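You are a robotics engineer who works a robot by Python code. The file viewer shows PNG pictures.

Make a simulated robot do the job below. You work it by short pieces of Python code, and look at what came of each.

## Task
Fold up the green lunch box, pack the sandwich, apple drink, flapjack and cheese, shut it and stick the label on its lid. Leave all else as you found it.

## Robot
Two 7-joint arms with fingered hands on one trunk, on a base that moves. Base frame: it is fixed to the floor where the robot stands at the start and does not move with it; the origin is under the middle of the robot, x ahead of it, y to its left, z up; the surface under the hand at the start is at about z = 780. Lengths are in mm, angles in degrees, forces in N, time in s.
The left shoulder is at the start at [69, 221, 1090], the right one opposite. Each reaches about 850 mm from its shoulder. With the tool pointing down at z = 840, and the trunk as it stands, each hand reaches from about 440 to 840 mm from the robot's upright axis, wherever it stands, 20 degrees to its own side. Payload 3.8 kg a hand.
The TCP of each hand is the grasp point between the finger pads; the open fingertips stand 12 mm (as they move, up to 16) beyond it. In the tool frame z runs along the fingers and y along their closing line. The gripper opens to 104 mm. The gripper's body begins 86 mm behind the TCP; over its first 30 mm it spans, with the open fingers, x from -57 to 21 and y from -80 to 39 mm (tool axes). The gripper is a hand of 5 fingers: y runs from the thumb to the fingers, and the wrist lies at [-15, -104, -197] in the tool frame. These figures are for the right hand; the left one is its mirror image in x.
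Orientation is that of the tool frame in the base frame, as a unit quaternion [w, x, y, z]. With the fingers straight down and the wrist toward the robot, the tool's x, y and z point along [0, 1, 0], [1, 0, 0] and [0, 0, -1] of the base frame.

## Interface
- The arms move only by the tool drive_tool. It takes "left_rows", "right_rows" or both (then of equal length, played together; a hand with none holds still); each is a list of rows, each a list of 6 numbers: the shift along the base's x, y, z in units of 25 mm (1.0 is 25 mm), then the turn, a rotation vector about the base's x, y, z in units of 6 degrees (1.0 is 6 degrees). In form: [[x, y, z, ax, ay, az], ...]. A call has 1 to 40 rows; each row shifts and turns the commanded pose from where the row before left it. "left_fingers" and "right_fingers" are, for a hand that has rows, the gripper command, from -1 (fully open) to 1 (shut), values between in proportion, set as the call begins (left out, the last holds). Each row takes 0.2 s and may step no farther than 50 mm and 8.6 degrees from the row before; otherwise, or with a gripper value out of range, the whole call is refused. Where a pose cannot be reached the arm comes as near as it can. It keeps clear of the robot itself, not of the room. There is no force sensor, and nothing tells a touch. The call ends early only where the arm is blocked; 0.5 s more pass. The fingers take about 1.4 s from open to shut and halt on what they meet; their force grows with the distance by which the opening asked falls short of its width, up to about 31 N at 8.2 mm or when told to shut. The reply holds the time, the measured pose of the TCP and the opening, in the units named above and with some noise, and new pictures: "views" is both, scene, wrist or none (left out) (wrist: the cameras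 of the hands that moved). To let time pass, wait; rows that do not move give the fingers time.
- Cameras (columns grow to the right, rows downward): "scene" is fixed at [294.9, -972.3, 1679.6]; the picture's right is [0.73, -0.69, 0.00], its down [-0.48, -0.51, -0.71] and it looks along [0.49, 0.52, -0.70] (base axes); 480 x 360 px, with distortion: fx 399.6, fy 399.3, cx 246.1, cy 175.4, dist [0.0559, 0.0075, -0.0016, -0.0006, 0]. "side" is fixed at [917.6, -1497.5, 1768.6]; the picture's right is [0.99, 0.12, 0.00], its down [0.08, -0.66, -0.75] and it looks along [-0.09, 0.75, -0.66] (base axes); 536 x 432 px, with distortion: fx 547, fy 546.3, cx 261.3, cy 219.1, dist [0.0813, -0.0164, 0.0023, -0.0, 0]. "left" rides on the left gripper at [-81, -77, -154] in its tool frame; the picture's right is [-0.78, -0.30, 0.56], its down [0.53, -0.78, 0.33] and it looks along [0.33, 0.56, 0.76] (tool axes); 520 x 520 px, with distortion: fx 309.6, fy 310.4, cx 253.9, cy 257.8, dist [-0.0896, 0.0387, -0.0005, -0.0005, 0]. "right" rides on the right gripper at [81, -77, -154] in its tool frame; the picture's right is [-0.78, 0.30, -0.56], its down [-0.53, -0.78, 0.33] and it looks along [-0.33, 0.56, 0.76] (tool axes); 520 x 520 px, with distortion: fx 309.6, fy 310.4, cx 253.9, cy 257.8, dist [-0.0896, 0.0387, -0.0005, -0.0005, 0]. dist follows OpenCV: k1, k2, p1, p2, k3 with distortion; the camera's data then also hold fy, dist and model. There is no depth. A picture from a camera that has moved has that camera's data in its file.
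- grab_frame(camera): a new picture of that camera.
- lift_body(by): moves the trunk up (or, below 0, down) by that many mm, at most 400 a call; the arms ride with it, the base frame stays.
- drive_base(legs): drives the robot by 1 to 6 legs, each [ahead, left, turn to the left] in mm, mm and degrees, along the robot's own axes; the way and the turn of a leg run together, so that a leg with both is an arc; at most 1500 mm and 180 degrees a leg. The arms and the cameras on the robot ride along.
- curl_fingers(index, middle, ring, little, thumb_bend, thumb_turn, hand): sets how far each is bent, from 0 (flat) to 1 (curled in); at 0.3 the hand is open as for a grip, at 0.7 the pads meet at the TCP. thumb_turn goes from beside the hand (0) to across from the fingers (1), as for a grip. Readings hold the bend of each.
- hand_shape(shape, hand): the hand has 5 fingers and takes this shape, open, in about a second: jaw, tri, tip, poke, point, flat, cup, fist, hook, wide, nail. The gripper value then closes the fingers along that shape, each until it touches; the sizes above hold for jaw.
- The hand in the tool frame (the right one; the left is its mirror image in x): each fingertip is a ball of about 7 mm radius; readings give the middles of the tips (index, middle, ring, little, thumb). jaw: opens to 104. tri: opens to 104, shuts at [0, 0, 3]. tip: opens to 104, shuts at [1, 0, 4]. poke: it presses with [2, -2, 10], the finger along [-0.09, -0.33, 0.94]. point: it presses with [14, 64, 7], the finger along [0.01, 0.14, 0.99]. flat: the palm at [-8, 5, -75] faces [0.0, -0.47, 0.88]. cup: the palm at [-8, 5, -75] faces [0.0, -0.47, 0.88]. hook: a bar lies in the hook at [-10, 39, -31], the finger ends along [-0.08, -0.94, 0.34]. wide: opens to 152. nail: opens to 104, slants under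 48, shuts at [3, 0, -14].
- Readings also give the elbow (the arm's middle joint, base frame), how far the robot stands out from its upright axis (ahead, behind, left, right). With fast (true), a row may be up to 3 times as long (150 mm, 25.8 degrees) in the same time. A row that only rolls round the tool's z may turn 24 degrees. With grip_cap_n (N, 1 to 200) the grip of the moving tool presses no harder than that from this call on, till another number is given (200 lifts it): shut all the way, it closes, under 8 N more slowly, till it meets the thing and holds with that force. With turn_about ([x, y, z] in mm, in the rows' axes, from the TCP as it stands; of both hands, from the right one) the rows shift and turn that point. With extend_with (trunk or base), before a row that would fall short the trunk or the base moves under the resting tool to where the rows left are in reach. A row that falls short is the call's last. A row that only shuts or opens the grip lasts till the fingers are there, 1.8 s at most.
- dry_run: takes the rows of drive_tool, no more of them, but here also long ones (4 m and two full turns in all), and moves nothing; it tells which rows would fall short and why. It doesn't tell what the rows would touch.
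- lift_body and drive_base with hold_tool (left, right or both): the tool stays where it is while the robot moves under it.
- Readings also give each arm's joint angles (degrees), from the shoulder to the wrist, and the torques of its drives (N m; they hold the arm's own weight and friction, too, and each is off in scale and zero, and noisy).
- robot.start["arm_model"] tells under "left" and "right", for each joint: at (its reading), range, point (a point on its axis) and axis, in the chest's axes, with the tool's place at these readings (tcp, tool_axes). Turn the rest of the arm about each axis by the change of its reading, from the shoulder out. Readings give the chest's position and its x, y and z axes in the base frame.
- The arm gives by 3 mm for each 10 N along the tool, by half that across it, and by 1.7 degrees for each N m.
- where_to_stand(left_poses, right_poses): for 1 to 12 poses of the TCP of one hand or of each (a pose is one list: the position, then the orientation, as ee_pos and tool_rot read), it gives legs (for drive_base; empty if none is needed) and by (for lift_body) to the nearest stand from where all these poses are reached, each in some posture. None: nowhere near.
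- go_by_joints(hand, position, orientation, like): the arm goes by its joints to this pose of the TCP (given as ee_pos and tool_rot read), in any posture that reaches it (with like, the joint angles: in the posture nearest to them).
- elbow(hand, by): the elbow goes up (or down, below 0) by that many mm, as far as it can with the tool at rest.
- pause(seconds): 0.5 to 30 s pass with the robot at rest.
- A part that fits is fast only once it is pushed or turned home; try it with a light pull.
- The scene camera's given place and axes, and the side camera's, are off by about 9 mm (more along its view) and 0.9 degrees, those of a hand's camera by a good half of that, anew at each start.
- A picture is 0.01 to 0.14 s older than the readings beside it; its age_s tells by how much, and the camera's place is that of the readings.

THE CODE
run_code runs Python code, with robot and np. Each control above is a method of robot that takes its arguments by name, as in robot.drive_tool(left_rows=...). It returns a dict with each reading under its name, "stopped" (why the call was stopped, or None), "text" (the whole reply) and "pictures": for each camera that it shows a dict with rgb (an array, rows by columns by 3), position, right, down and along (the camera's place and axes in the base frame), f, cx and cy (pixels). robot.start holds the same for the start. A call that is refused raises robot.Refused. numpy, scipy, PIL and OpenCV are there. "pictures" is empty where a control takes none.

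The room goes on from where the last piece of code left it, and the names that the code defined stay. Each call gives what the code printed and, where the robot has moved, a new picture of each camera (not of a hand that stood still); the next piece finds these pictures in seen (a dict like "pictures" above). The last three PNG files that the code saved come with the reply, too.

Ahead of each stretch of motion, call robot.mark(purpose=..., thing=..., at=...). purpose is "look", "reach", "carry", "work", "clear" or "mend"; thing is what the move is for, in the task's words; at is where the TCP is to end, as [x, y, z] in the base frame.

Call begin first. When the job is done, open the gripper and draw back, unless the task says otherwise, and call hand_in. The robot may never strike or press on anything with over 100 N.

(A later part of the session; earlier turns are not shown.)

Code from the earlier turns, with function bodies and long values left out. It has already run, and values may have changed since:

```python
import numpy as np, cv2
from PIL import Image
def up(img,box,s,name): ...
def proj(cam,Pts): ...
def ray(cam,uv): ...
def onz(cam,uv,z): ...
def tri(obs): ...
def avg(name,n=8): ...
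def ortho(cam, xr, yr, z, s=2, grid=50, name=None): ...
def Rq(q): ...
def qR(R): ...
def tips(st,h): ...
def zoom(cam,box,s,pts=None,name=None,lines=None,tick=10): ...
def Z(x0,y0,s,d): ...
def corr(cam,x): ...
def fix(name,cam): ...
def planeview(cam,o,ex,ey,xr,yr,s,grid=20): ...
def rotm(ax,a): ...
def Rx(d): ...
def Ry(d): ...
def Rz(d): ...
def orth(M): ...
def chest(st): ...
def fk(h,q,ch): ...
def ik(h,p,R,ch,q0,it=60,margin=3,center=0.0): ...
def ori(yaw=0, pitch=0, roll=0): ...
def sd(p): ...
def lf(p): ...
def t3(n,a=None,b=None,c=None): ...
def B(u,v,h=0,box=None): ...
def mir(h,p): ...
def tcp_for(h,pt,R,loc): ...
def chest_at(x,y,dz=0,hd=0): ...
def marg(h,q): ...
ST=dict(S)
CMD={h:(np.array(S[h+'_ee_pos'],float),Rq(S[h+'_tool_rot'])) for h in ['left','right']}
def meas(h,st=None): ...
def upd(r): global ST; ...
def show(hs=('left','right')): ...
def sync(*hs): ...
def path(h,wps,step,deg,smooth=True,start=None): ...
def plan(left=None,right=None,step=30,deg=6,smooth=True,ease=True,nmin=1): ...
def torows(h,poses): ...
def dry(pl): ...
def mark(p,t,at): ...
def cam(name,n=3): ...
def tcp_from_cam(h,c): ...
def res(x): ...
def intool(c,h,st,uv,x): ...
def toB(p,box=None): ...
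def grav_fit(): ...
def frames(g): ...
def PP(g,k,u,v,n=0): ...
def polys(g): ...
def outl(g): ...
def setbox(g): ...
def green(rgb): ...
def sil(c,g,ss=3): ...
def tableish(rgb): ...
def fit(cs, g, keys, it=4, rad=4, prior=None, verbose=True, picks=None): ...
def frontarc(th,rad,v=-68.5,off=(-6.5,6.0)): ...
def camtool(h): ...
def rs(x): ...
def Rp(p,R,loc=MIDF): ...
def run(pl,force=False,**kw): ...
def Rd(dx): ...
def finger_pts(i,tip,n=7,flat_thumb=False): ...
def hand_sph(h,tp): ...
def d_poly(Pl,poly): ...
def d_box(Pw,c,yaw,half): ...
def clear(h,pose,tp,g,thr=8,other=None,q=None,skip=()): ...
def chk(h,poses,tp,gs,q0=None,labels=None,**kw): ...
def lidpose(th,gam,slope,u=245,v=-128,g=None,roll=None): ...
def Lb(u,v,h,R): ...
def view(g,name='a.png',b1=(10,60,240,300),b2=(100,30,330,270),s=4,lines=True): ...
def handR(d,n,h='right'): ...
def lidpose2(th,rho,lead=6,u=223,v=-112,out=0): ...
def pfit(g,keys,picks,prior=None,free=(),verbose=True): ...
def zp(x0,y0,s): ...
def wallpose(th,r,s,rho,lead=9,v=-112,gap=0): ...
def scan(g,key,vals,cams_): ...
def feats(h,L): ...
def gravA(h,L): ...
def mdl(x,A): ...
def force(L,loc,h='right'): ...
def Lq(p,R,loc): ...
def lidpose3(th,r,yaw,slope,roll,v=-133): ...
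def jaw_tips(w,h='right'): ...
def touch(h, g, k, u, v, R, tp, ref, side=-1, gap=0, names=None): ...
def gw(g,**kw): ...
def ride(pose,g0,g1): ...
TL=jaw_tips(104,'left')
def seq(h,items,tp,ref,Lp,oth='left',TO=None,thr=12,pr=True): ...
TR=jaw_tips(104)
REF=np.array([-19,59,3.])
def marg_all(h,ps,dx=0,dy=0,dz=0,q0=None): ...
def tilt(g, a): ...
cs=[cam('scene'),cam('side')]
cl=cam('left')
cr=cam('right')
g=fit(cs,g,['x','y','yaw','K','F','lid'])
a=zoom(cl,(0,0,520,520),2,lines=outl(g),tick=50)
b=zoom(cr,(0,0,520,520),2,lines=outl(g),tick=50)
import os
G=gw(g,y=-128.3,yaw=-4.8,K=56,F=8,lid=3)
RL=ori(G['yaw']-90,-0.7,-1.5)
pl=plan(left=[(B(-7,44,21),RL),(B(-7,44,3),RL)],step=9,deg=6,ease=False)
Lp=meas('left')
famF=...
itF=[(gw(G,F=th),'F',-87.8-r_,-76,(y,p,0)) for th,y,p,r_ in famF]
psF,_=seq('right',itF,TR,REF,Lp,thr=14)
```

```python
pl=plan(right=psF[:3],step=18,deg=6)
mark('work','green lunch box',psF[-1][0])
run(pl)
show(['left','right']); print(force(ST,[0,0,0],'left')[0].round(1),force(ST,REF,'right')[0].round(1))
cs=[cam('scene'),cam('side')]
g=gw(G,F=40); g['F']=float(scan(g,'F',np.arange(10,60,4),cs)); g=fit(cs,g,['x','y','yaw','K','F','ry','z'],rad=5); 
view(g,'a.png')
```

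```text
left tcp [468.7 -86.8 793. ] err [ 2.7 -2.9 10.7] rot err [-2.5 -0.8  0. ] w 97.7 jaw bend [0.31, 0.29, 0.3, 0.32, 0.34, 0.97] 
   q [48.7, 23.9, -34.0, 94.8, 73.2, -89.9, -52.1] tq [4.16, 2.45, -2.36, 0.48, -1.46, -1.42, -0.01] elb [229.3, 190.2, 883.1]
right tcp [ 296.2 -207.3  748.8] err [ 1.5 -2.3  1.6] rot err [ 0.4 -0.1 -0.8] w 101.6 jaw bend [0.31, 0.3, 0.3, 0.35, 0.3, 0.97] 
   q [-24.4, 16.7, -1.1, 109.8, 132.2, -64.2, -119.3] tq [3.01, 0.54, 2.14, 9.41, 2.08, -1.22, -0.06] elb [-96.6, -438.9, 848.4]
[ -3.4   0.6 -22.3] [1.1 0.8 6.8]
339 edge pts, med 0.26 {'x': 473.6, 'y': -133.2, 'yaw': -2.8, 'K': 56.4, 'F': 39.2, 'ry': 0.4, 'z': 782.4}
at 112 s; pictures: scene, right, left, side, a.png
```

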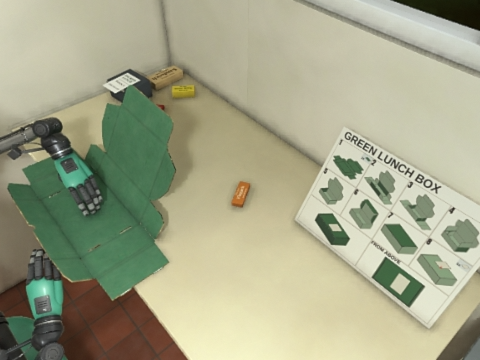

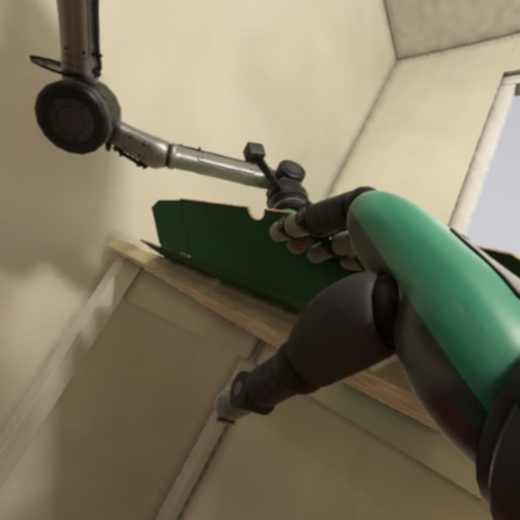

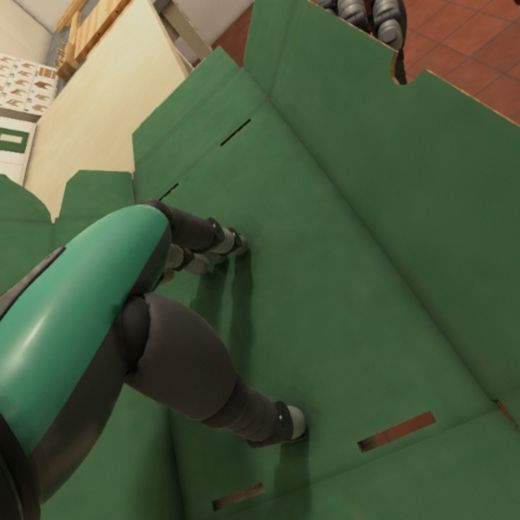

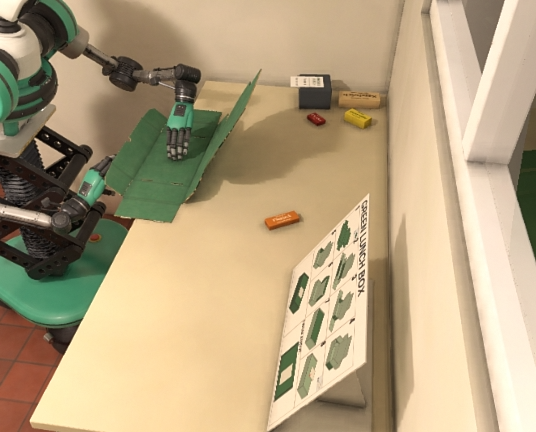

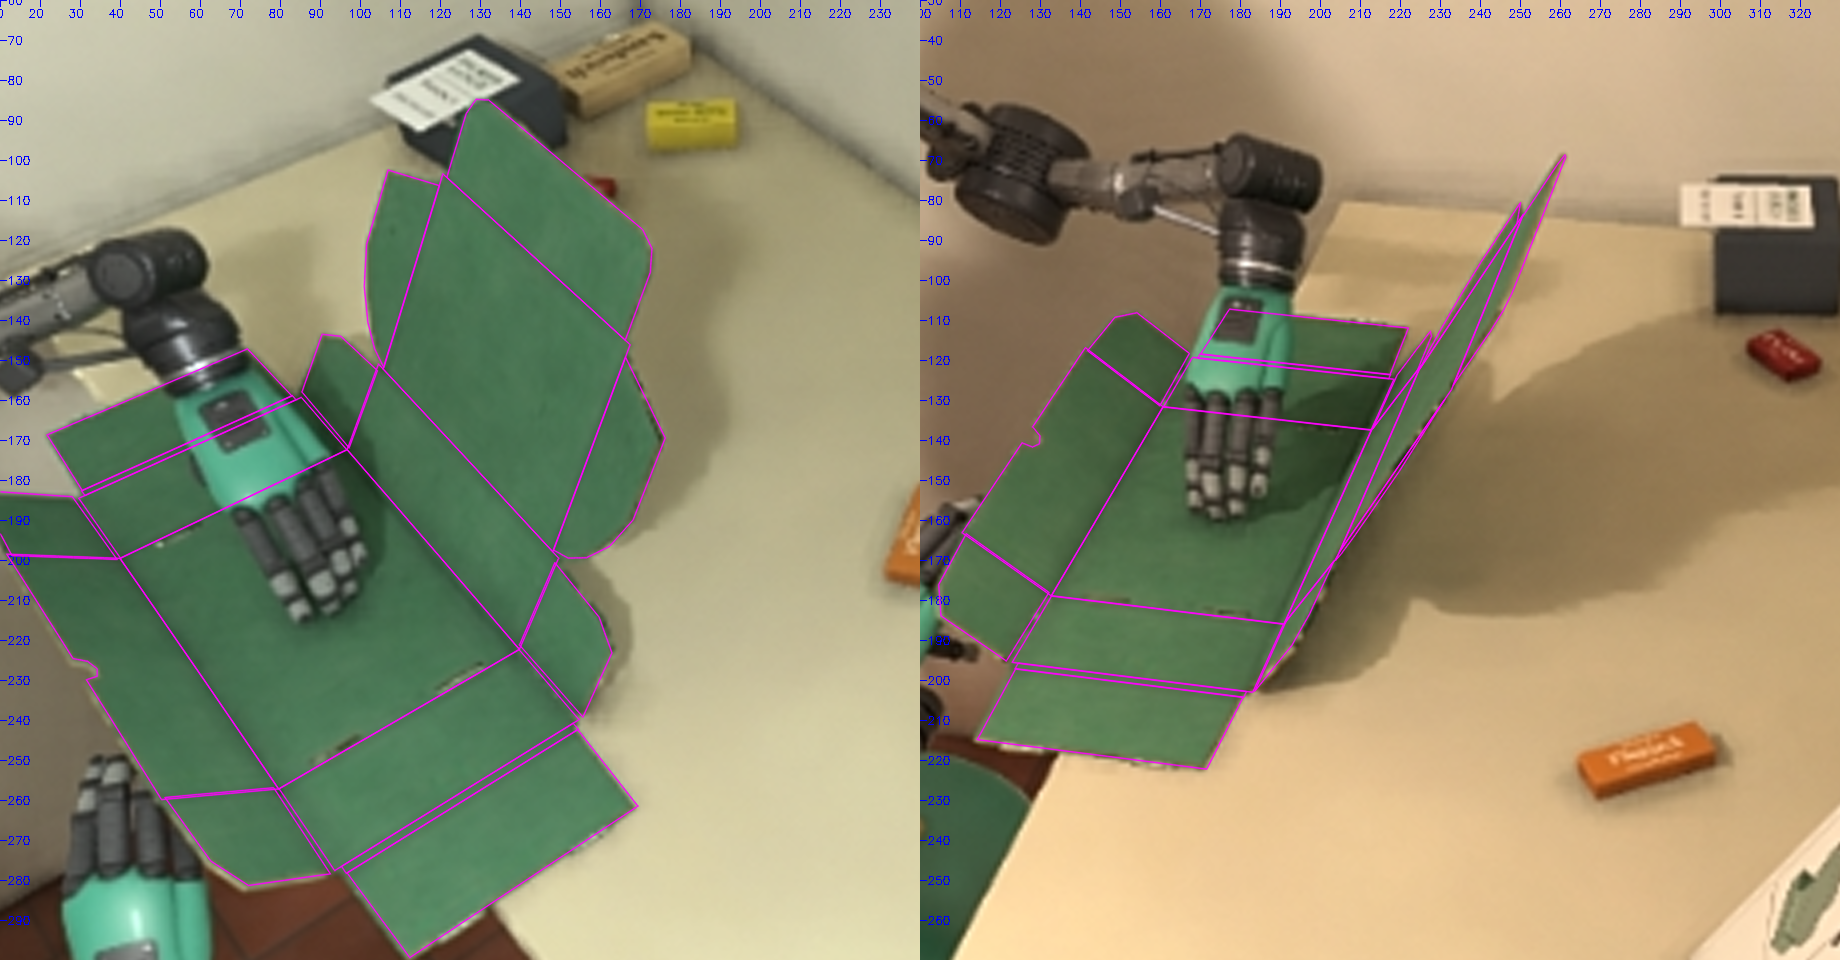

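```python
G=gw(g,z=780.8,ry=0); G=fit(cs,G,['x','y','yaw','K','F']); setbox(G)
def inpanel(g,k,h='right'):
    Rk,tk=frames(g)[k]; return np.array([(Rk.T@(np.array(t)-tk)) for t in tips(ST,h)]).round(0)
print(inpanel(G,'F'), inpanel(G,'base','left'))
by=G['yaw']+4.8
famF=[(55,63,64,52),(70,63,56,50),(85,64,48,49),(100,65,40,49)]
itF=[(gw(G,F=th),'F',-87.8-r_,-70,(y+by,p,0)) for th,y,p,r_ in famF]
psF,_=seq('right',itF,TR,REF,meas('left'),thr=10)
pl=plan(right=psF,step=18,deg=6)
run(pl)
show(['left','right']); print(force(ST,[0,0,0],'left')[0].round(1),force(ST,REF,'right')[0].round(1))
cs=[cam('scene'),cam('side')]
g=gw(G); g['F']=float(scan(g,'F',np.arange(60,110,4),cs)); g=fit(cs,g,['x','y','yaw','K','F'],rad=6); g=fit(cs,g,['x','y','yaw','K','F','ry','z']); 
view(g,'a.png'); print(inpanel(g,'F'), inpanel(g,'base','left'))
```

```text
334 edge pts, med 0.27 {'x': 473.5, 'y': -132.0, 'yaw': -2.8, 'K': 56.1, 'F': 40.0}
[[-164.  -61.  -35.]
 [-152.  -66.  -25.]
 [-142.  -77.  -15.]
 [-138.  -99.  -12.]
 [-103. -101. -129.]] [[-15. -13.  11.]
 [  4. -15.  10.]
 [ 19. -15.  14.]
 [ 34. -13.  32.]
 [ -5. 103.   9.]]
F 55 (64.96528427840097, 64, 0) ok m29(j4) F/lit8:0 eFR/lit5:7
F 70 (64.96528427840097, 56, 0) ok m21(j4) F/lit8:0 eFR/lit5:7
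F 85 (65.96528427840097, 48, 0) ok m15(j4) F/lit8:0 eFR/lit4:9
F 100 (66.96528427840097, 40, 0) ok m12(j4) F/lit8:0
left tcp [469.8 -88.6 792.5] err [ 3.8 -4.7 10.2] rot err [-2.3 -0.9  0.6] w 93.0 jaw bend [0.31, 0.3, 0.3, 0.32, 0.38, 0.97] 
   q [48.7, 23.8, -34.1, 94.9, 72.6, -89.5, -51.6] tq [2.75, 3.6, -2.17, 0.15, -0.99, -2.71, -0.09] elb [230.7, 185.9, 885.1]
right tcp [ 332.4 -232.1  802. ] err [0.1 0.7 4.6] rot err [ 0.1 -0.7 -0. ] w 101.6 jaw bend [0.31, 0.3, 0.3, 0.39, 0.3, 0.97] 
   q [-19.4, 47.2, 0.7, 132.2, 108.4, -39.7, -73.9] tq [3.88, 3.93, 5.61, 5.12, 0.62, 1.15, 0.08] elb [-35.2, -570.8, 903.6]
[ -6.9   4.6 -21.9] [ 4.1  1.4 -0.3]
352 edge pts, med 0.25 {'x': 473.2, 'y': -132.6, 'yaw': -2.7, 'K': 56.0, 'F': 99.3}
356 edge pts, med 0.25 {'x': 473.0, 'y': -134.2, 'yaw': -2.7, 'K': 56.6, 'F': 100.4, 'ry': 0.7, 'z': 783.5}
[[-133.  -59.  -47.]
 [-135.  -63.  -32.]
 [-142.  -71.  -17.]
 [-149.  -92.  -11.]
 [ -53. -146.  -58.]] [[-12. -12.   8.]
 [  5. -15.   6.]
 [ 21. -14.  10.]
 [ 36. -12.  29.]
 [ -4. 102.   7.]]
at 117 s; pictures: scene, right, side, a.png
```

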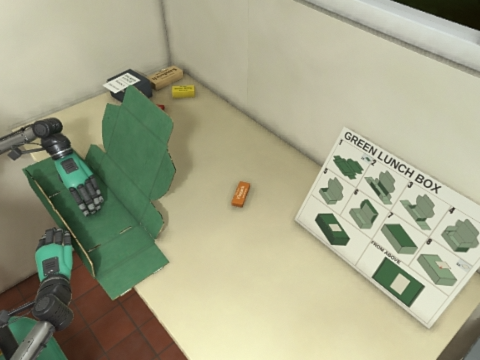

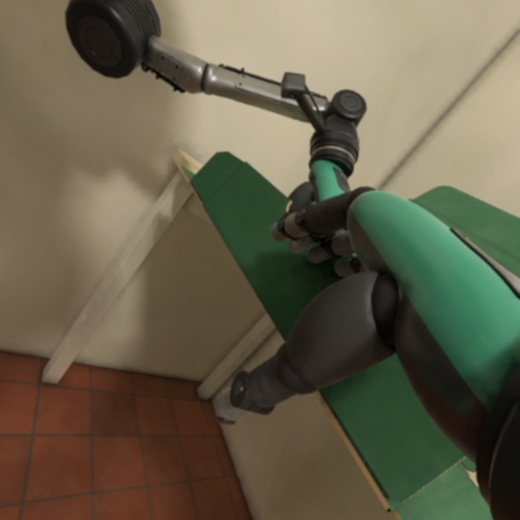

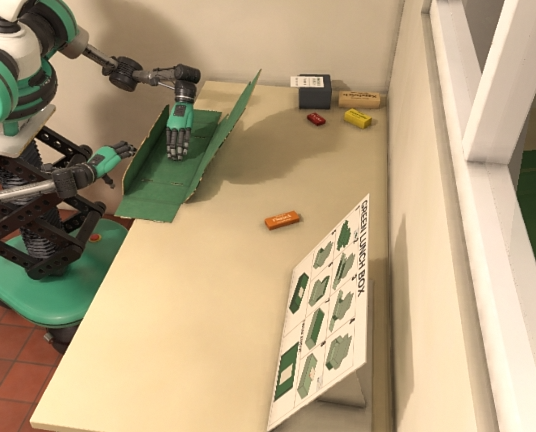

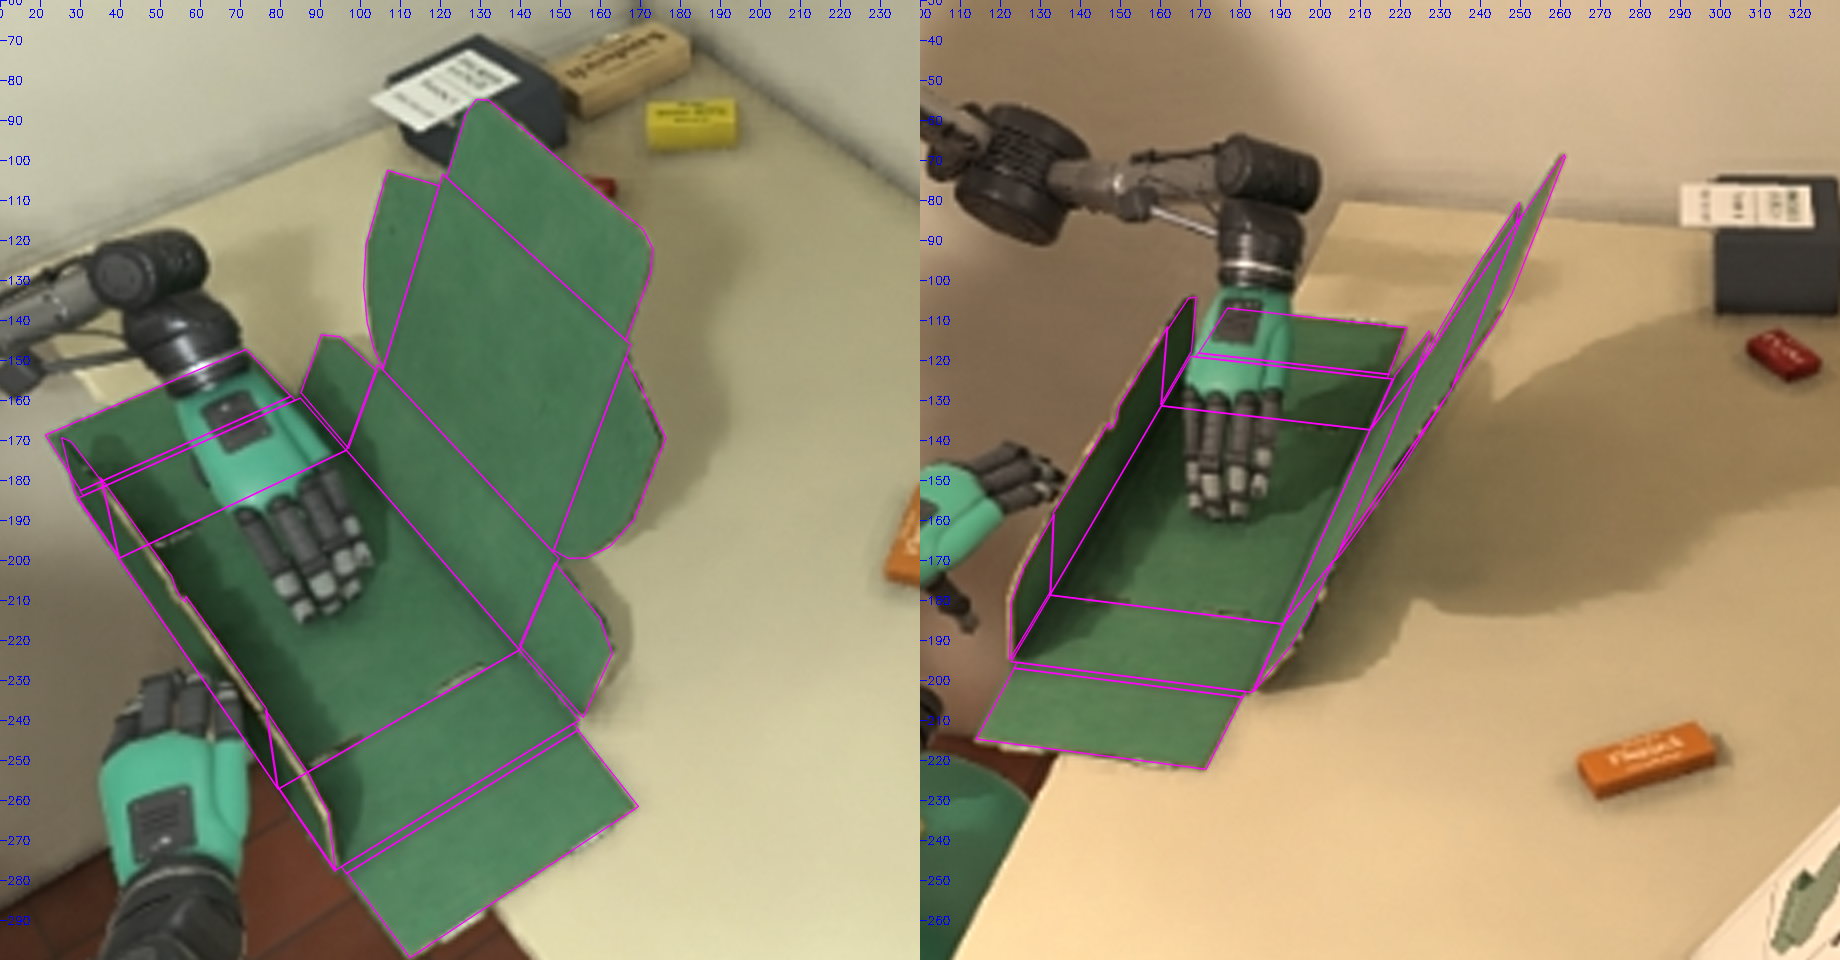

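```python
G=gw(g,z=780.8,ry=0,y=-132.6,K=56); setbox(G)
famF=[(115,66,31,51),(130,66,23,54),(145,65,15,57)]
itF=[(gw(G,F=th),'F',-87.8-r_,-74,(y+by,p,0)) for th,y,p,r_ in famF]
psF,_=seq('right',itF,TR,REF,meas('left'),thr=10)
pl=plan(right=psF,left=[(CMD['left'][0]+[8,0,1],CMD['left'][1])],step=15,deg=6)
run(pl)
show(['left','right']); print(force(ST,[0,0,0],'left')[0].round(1),force(ST,REF,'right')[0].round(1))
cs=[cam('scene'),cam('side')]
g=gw(G,F=140); g=fit(cs,g,['x','y','yaw','K'],rad=5)
view(g,'a.png'); print(inpanel(g,'F'), inpanel(g,'base','left'))
```

```text
F 115 (67.96528427840097, 31, 0) ok m11(j4) F/lit8:0
F 130 (67.96528427840097, 23, 0) ok m12(j4) F/ring8:0
F 145 (66.96528427840097, 15, 0) ok m13(j4) F/ring8:0
left tcp [473.1 -90.3 792.8] err [-0.9 -6.4  9.5] rot err [-2.2 -0.7 -0.2] w 92.1 jaw bend [0.31, 0.3, 0.3, 0.32, 0.38, 0.97] 
   q [49.8, 23.0, -34.5, 92.6, 73.0, -90.0, -52.9] tq [7.14, 5.07, 0.68, -0.14, -2.14, -1.67, -0.08] elb [236.6, 185.3, 889.4]
right tcp [ 379.1 -251.3  816.6] err [-2.6 -1.3  5.9] rot err [ 0.4 -1.   0.8] w 101.6 jaw bend [0.31, 0.3, 0.3, 0.32, 0.3, 0.97] 
   q [16.2, 62.1, -19.7, 131.0, 83.2, -49.7, -30.7] tq [8.43, 5.95, 7.49, 1.13, -0.61, 1.43, 0.08] elb [84.0, -609.0, 948.6]
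[ -1.3   7.3 -17.2] [ 6.5  1.  -3.4]
376 edge pts, med 0.48 {'x': 474.6, 'y': -132.5, 'yaw': -2.0, 'K': 55.9}
[[-128.  -67.  -31.]
 [-139.  -72.  -20.]
 [-151.  -77.  -15.]
 [-172.  -92.  -20.]
 [ -81. -176.  -29.]] [[-12. -15.  11.]
 [  3. -18.  10.]
 [ 22. -18.  13.]
 [ 37. -16.  31.]
 [  0.  97.  10.]]
at 121 s; pictures: scene, right, left, side, a.png
```

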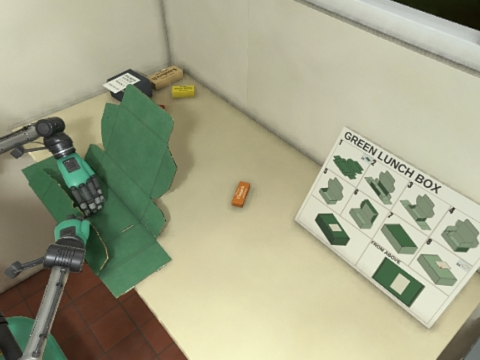

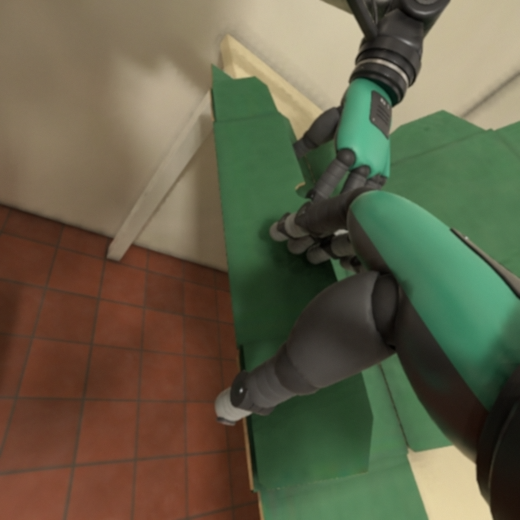

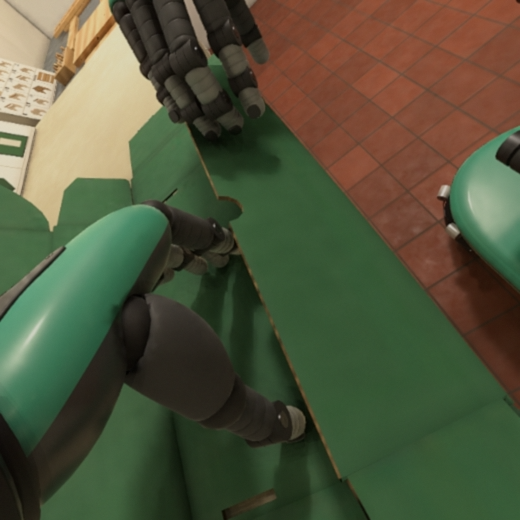

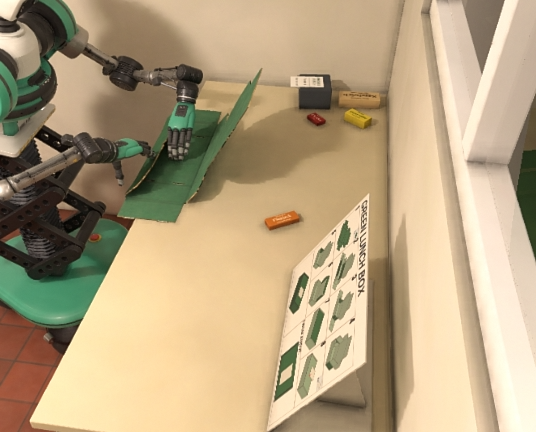

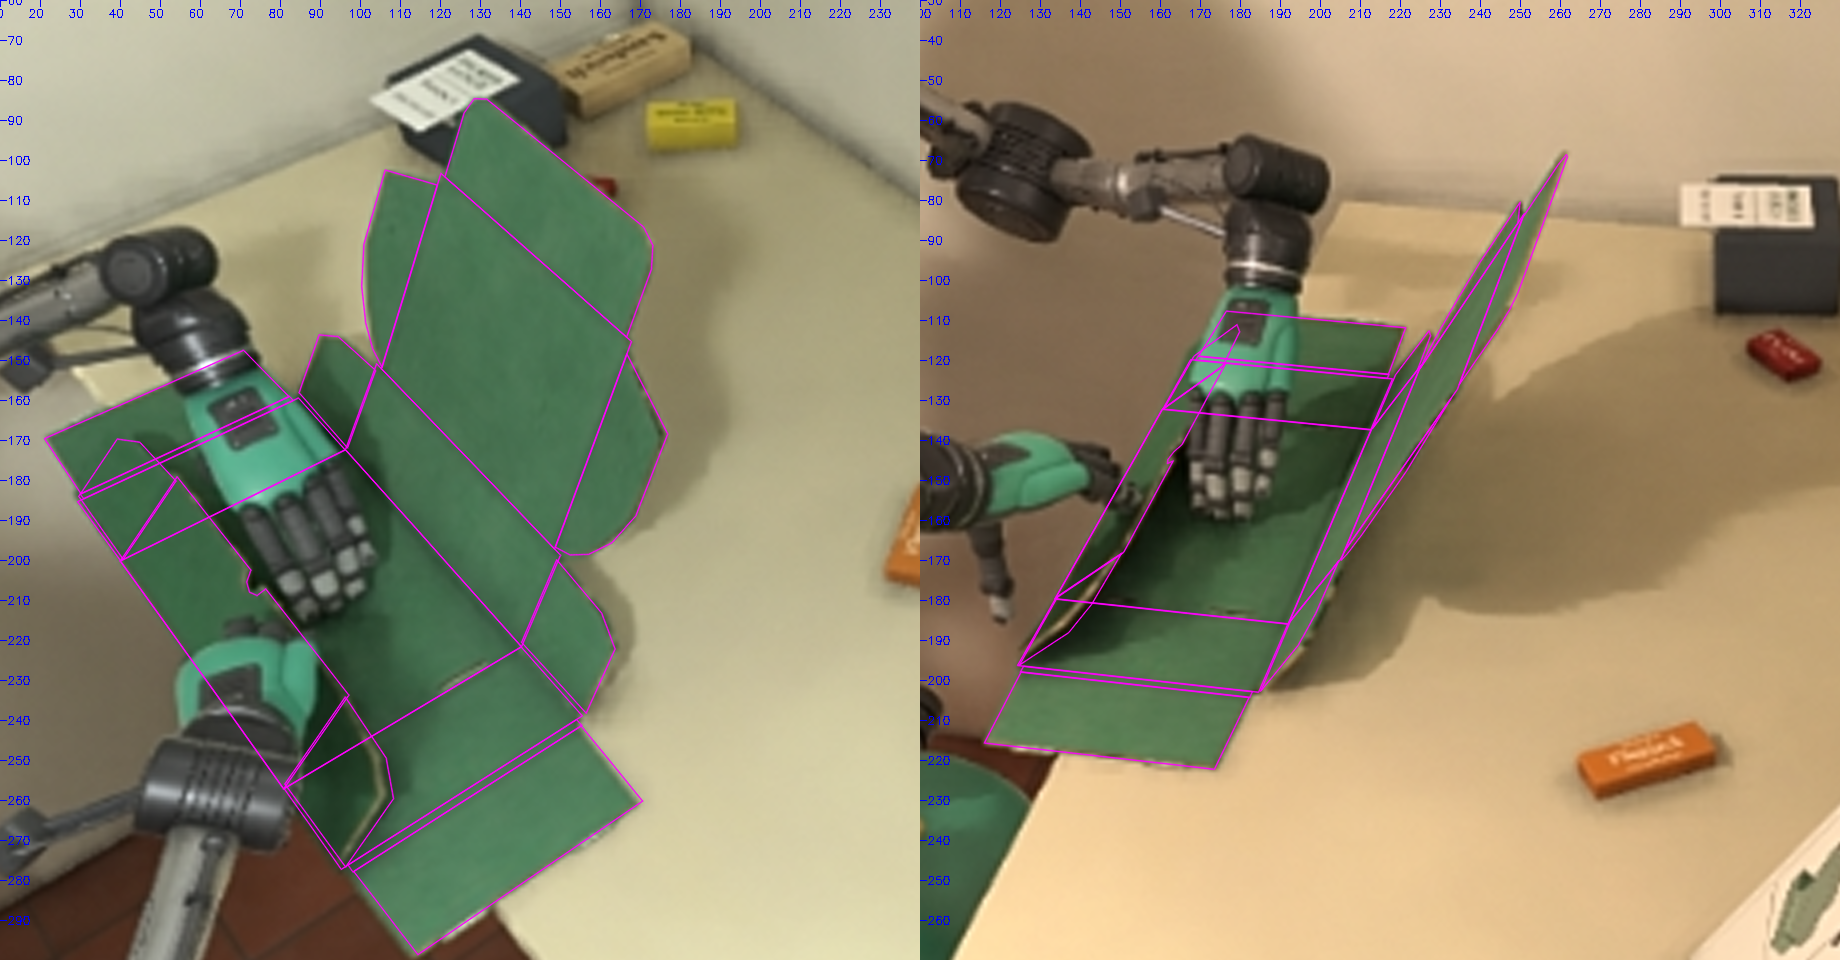

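```python
G=gw(g,F=135); setbox(G); by=G['yaw']
G2=gw(G,F=67)
itF=[(gw(G,F=th),'F',-87.8-r_,v,(y+by,p,0),{'gap':gp}) for th,y,p,r_,v,gp in [(115,71,22,53,-78,0),(88,73,26,48,-92,2),(66,78,22,44,-125,6)]]
psB,_=seq('right',itF,TR,REF,meas('left'),thr=10)
itE=[(gw(G2,eFR=e),'eFR',-87.8-40,-129-56,(y+by,p,0),{'gap':gp}) for e,y,p,gp in [(0,84,14,14),(0,84,12,0),(30,82,12,0),(60,82,10,0),(90,90,10,0),(115,100,8,0),(135,107,6,0)]]
psE,_=seq('right',itE,TR,REF,meas('left'),thr=10)
pl=plan(right=psB+psE[:1],step=22,deg=6); print(len(pl['right']))
chk('right',pl['right'][-6:],TR,G2,thr=10); dry(pl)
```

```text
F 115 (68.9512403207389, 22, 0) ok m9(j4) F/lit8:1
F 88 (70.9512403207389, 26, 0) ok m7(j4) F/lit8:2 eFR/lit6:7
F 66 (75.9512403207389, 22, 0) ok m9(j4) eFR/lit4:7
eFR 0 (81.9512403207389, 14, 0) ok m13(j4) 
eFR 0 (81.9512403207389, 12, 0) ok m13(j4) eFR/lit6:6
eFR 30 (79.9512403207389, 12, 0) ok m19(j4) eFR/lit7:0
eFR 60 (79.9512403207389, 10, 0) ok m23(j4) eFR/lit8:1
eFR 90 (87.9512403207389, 10, 0) ok m29(j4) eFR/mid6:0
eFR 115 (97.9512403207389, 8, 0) ok m32(j6) eFR/idx8:0
eFR 135 (104.9512403207389, 6, 0) ok m28(j6) eFR/idx8:0
10
0 ok m7(j4) F/lit6:-6 eFR/lit6:-6
1 ok m8(j4) eFR/lit4:6
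2 ok m9(j4) 
3 ok m10(j4) 
4 ok m12(j4) 
5 ok m13(j4) 
dry: every row is in reach
right fingertips at the last pose, as now bent (base frame): [[284.0, -311.0, 795.0], [301.0, -313.0, 795.0], [318.0, -315.0, 799.0], [331.0, -326.0, 817.0], [274.0, -425.0, 768.0]]
at 123 s; pictures: scene, side
```

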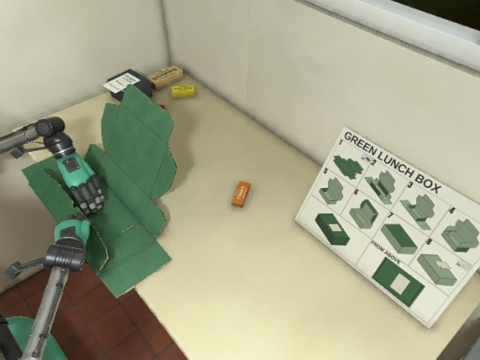

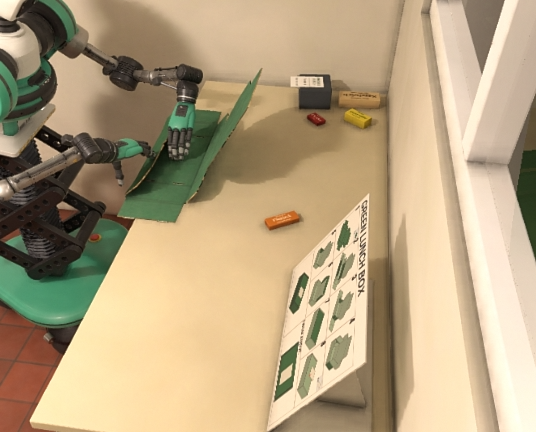

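```python
pe=touch('right',G2,'eFR',-87.8-50,-129-56,ori(84+by,12),TR,REF,gap=10)
pl=plan(right=psB+[pe],step=22,deg=6)
mark('reach','green lunch box',pl['right'][-1][0]); run(pl)
print(force(ST,[0,0,0],'left')[0].round(1),force(ST,REF,'right')[0].round(1))
cs=[cam('scene'),cam('side')]
g=gw(G); g['F']=float(scan(g,'F',np.arange(50,110,3),cs)); g=fit(cs,g,['x','y','yaw','K','F'],rad=6); g=fit(cs,g,['x','y','yaw','K','F','eFR','eFL','lid']); 
view(g,'a.png'); print(inpanel(g,'eFR'), inpanel(g,'base','left'))
```

```text
[ -0.4   3.4 -20.1] [-0.2 -0.3  0.1]
454 edge pts, med 0.48 {'x': 469.3, 'y': -132.0, 'yaw': -1.5, 'K': 54.4, 'F': 84.5}
472 edge pts, med 0.38 {'x': 469.1, 'y': -131.5, 'yaw': -1.4, 'K': 49.6, 'F': 84.6, 'eFR': 0.6, 'eFL': -0.2, 'lid': 10.1}
[[-120. -184.  -90.]
 [-117. -186.  -74.]
 [-119. -187.  -57.]
 [-136. -197.  -41.]
 [ -97. -299. -102.]] [[ -4. -15.  10.]
 [ 13. -18.   9.]
 [ 29. -18.  12.]
 [ 44. -17.  30.]
 [  9.  97.   9.]]
at 128 s; pictures: scene, right, side, a.png
```

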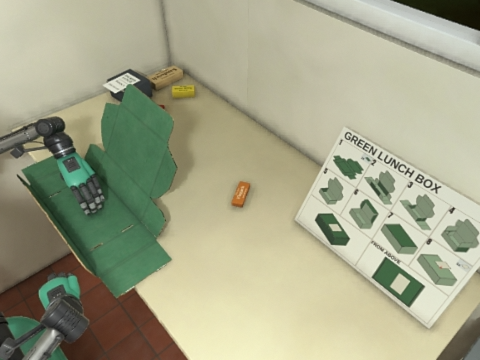

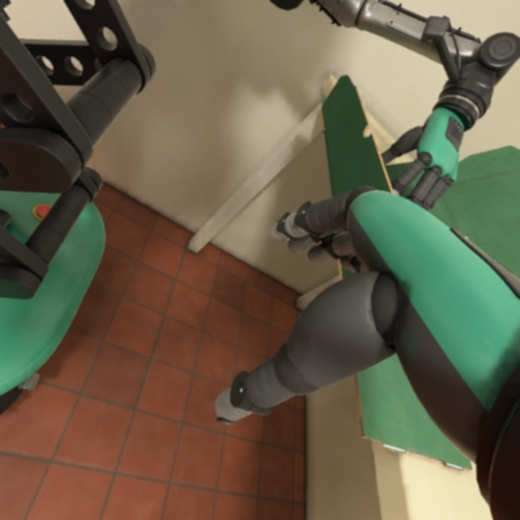

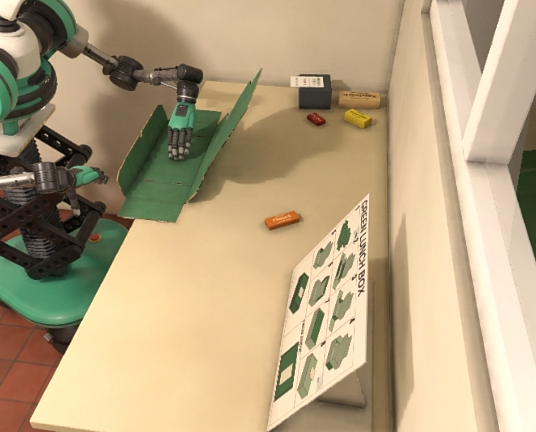

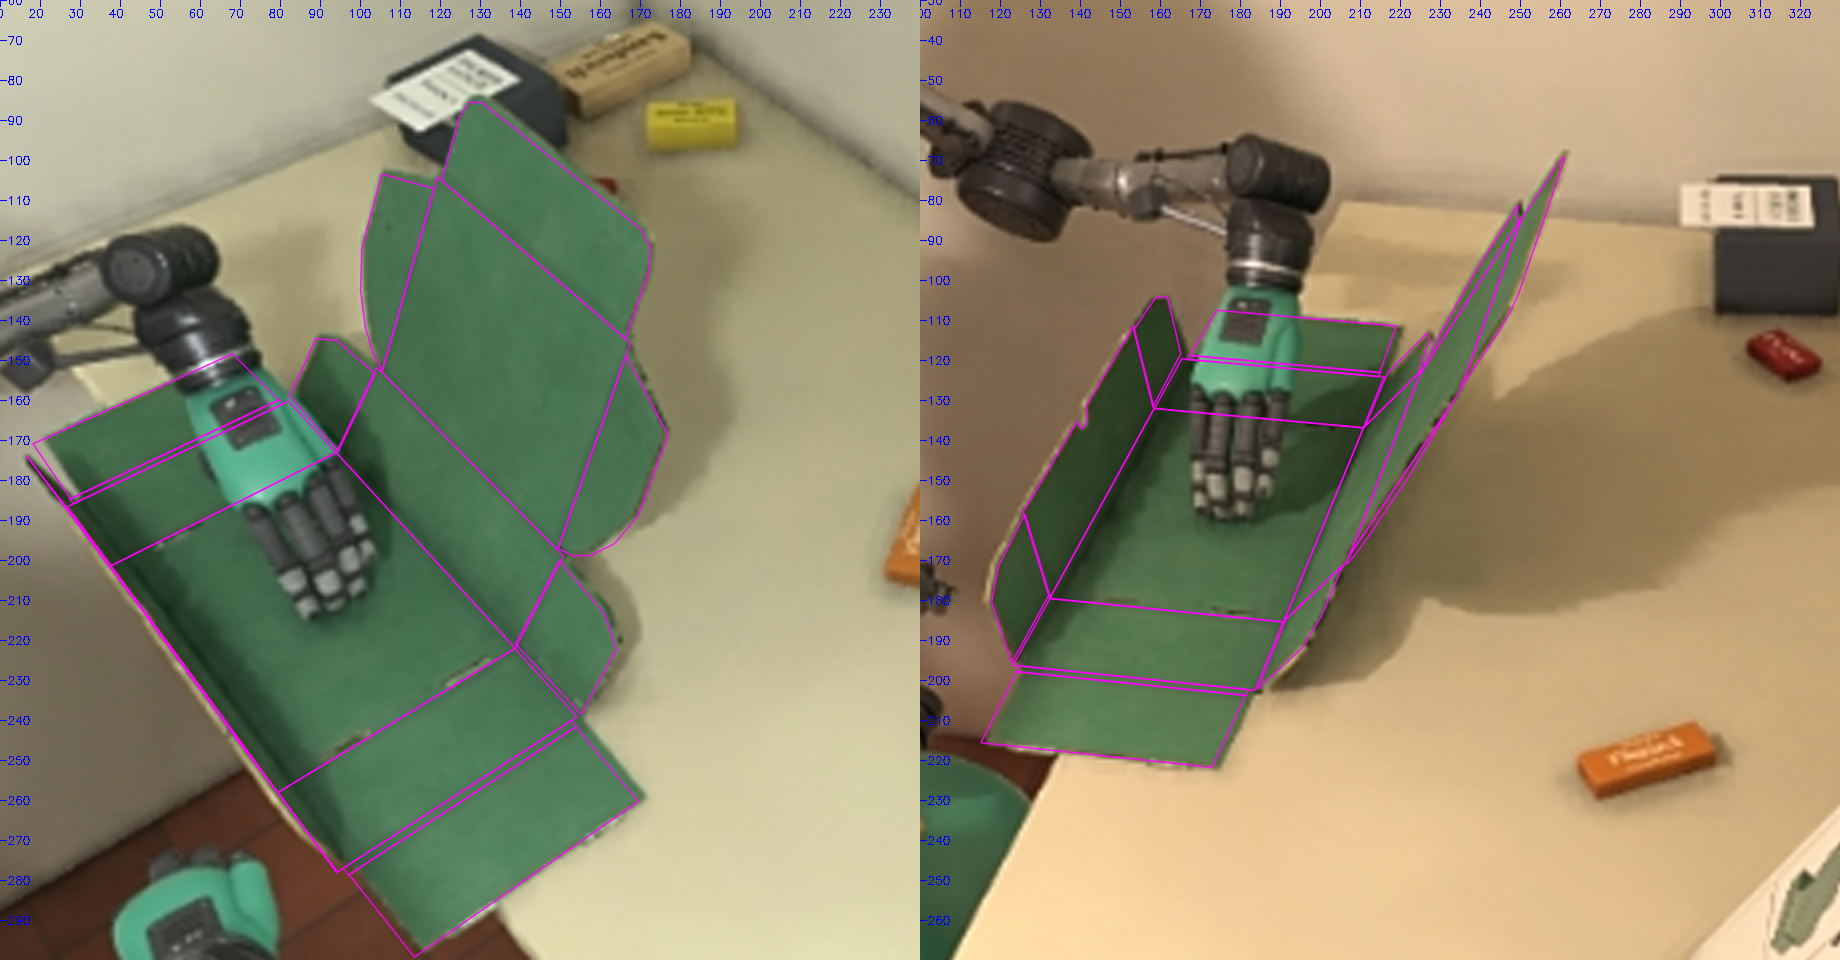

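```python
cl=cam('left')
g=gw(G,F=80); g=fit(cs+[cl],g,['F'],rad=5); g=fit(cs,g,['x','y','yaw','F'],rad=3,prior={'x':2,'y':2})
view(g,'a.png'); zoom(cl,(0,0,520,520),2,lines=outl(g),tick=50,name='b.png')
```

```text
449 edge pts, med 0.51 {'F': 80.4}
359 edge pts, med 0.44 {'x': 475.9, 'y': -132.4, 'yaw': -1.6, 'F': 79.3}
at 130 s; pictures: a.png, b.png
```

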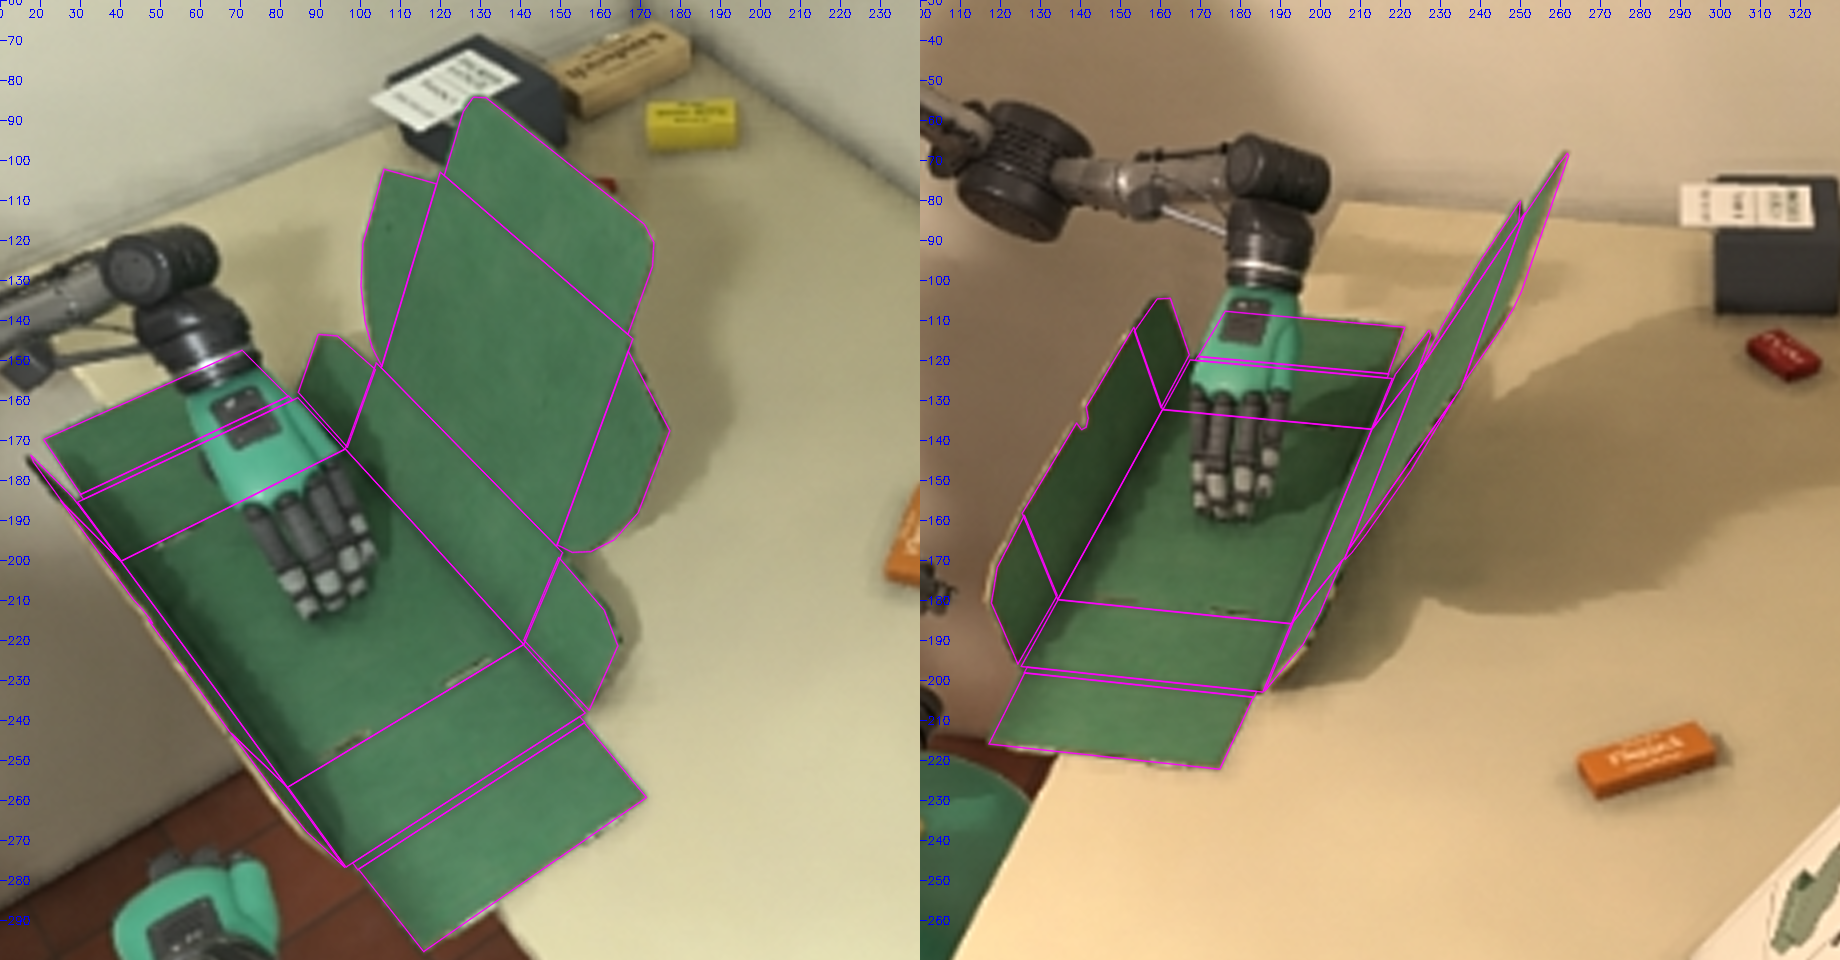

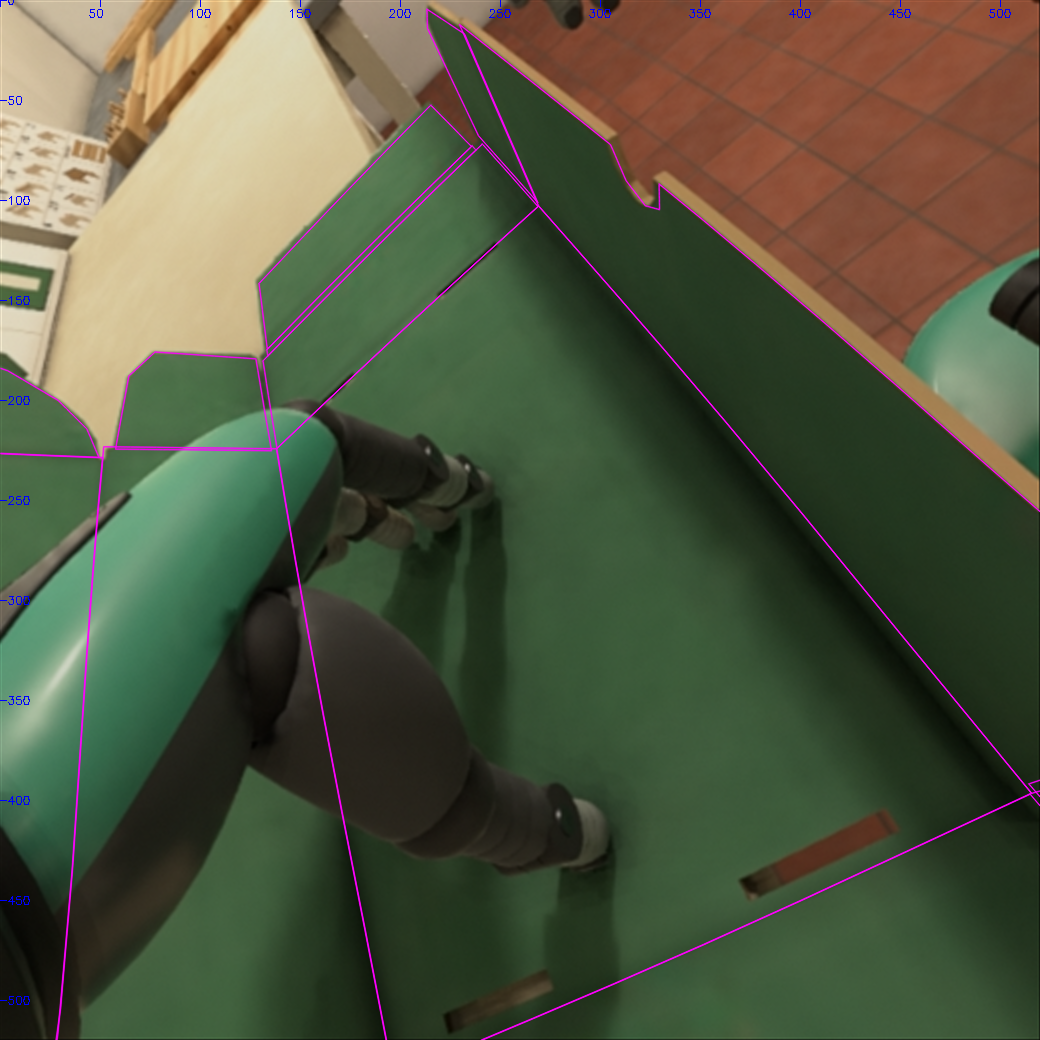

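```python
G=gw(g,x=475.3,F=80); setbox(G); by=G['yaw']
itE=[(gw(G,eFR=e,F=f),'eFR',-87.8-hh,-129-d,(y+by,p,0)) for e,f,hh,d,y,p in [(0,82,44,56,84,10),(30,85,40,48,80,9),(60,85,36,42,78,8),(90,82,34,50,88,8),(115,80,34,46,102,7),(137,78,34,42,112,6)]]
psE,gsE=seq('right',itE,TR,REF,meas('left'),thr=14)
for (p,R),g_ in zip(psE,gsE):
    Rk,tk=frames(g_)['eFR']; print(((p+TR@R.T-tk)@Rk)[:4].round(0).tolist(), toB(p+R@TR[4]).round(0))
pl=plan(right=psE,step=22,deg=6); print(len(pl['right'])); dry(pl)
```

```text
eFR 0 (82.37520033277046, 10, 0) ok m14(j4) eFR/lit7:4
eFR 30 (78.37520033277046, 9, 0) ok m19(j4) eFR/lit8:0
eFR 60 (76.37520033277046, 8, 0) ok m21(j4) eFR/ring7:0
eFR 90 (86.37520033277046, 8, 0) ok m31(j4) eFR/mid6:0
eFR 115 (100.37520033277046, 7, 0) ok m31(j6) eFR/mid6:0
eFR 137 (110.37520033277046, 6, 0) ok m25(j6) F/idx8:11 eFR/idx8:0
[[-135.0, -183.0, -64.0], [-132.0, -184.0, -48.0], [-133.0, -186.0, -31.0], [-150.0, -193.0, -13.0]] [-164. -299.   20.]
[[-130.0, -162.0, -45.0], [-127.0, -171.0, -32.0], [-129.0, -182.0, -19.0], [-147.0, -197.0, -9.0]] [-129. -295.   24.]
[[-126.0, -148.0, -21.0], [-123.0, -163.0, -15.0], [-125.0, -179.0, -10.0], [-143.0, -197.0, -9.0]] [-104. -271.   25.]
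[[-125.0, -154.0, -14.0], [-122.0, -170.0, -13.0], [-123.0, -187.0, -14.0], [-140.0, -206.0, -19.0]] [ -66. -259.   27.]
[[-126.0, -151.0, -9.0], [-122.0, -167.0, -12.0], [-122.0, -183.0, -16.0], [-139.0, -200.0, -25.0]] [ -41. -241.   30.]
[[-126.0, -149.0, -9.0], [-122.0, -163.0, -14.0], [-122.0, -179.0, -22.0], [-138.0, -194.0, -35.0]] [ -28. -227.   33.]
12
dry: every row is in reach
right fingertips at the last pose, as now bent (base frame): [[398.0, -253.0, 825.0], [413.0, -246.0, 825.0], [429.0, -240.0, 829.0], [445.0, -240.0, 847.0], [444.0, -360.0, 814.0]]
at 132 s; pictures: scene, side
```

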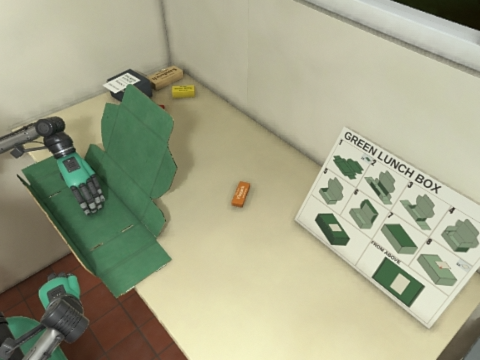

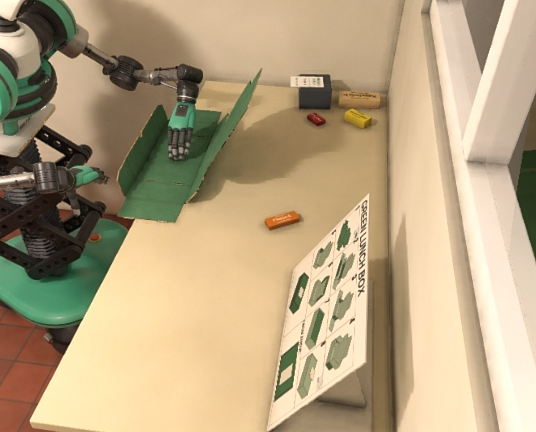

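```python
itE=[(gw(G,eFR=e,F=f),'eFR',-87.8-hh,-129-d,(y+by,p,0)) for e,f,hh,d,y,p in [(0,82,44,56,84,10),(30,85,40,48,80,9),(60,85,36,46,78,8),(90,82,34,58,86,8),(115,80,34,64,98,7),(137,78,34,64,108,6)]]
psE,gsE=seq('right',itE,TR,REF,meas('left'),thr=14)
pl=plan(right=psE,step=22,deg=6)
mark('work','green lunch box',pl['right'][-1][0]); run(pl)
print(force(ST,[0,0,0],'left')[0].round(1),force(ST,REF,'right')[0].round(1))
cs=[cam('scene'),cam('side')]; cl=cam('left')
g=gw(G,eFR=130); g=fit(cs+[cl],g,['F'],rad=6)
a=zoom(cl,(100,0,400,300),3.2,lines=outl(g),tick=50); b=zoom(cs[1],(100,100,240,240),960/140,lines=outl(g)); Image.fromarray(np.hstack([a,b])).save('a.png'); print(inpanel(g,'eFR'))
```

```text
eFR 0 (82.37520033277046, 10, 0) ok m14(j4) eFR/lit7:4
eFR 30 (78.37520033277046, 9, 0) ok m19(j4) eFR/lit8:0
eFR 60 (76.37520033277046, 8, 0) ok m22(j4) eFR/ring7:0
eFR 90 (84.37520033277046, 8, 0) ok m31(j4) eFR/mid6:0
eFR 115 (96.37520033277046, 7, 0) ok m32(j6) eFR/idx8:0
eFR 137 (106.37520033277046, 6, 0) ok m28(j6) eFR/idx8:0
[ -0.7   3.2 -20. ] [-0.2  1.9 -1.2]
399 edge pts, med 0.5 {'F': 75.8}
[[-128. -175.  -10.]
 [-123. -189.  -15.]
 [-122. -206.  -21.]
 [-135. -219.  -36.]
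 [-107. -133. -117.]]
at 137 s; pictures: scene, right, side, a.png
```

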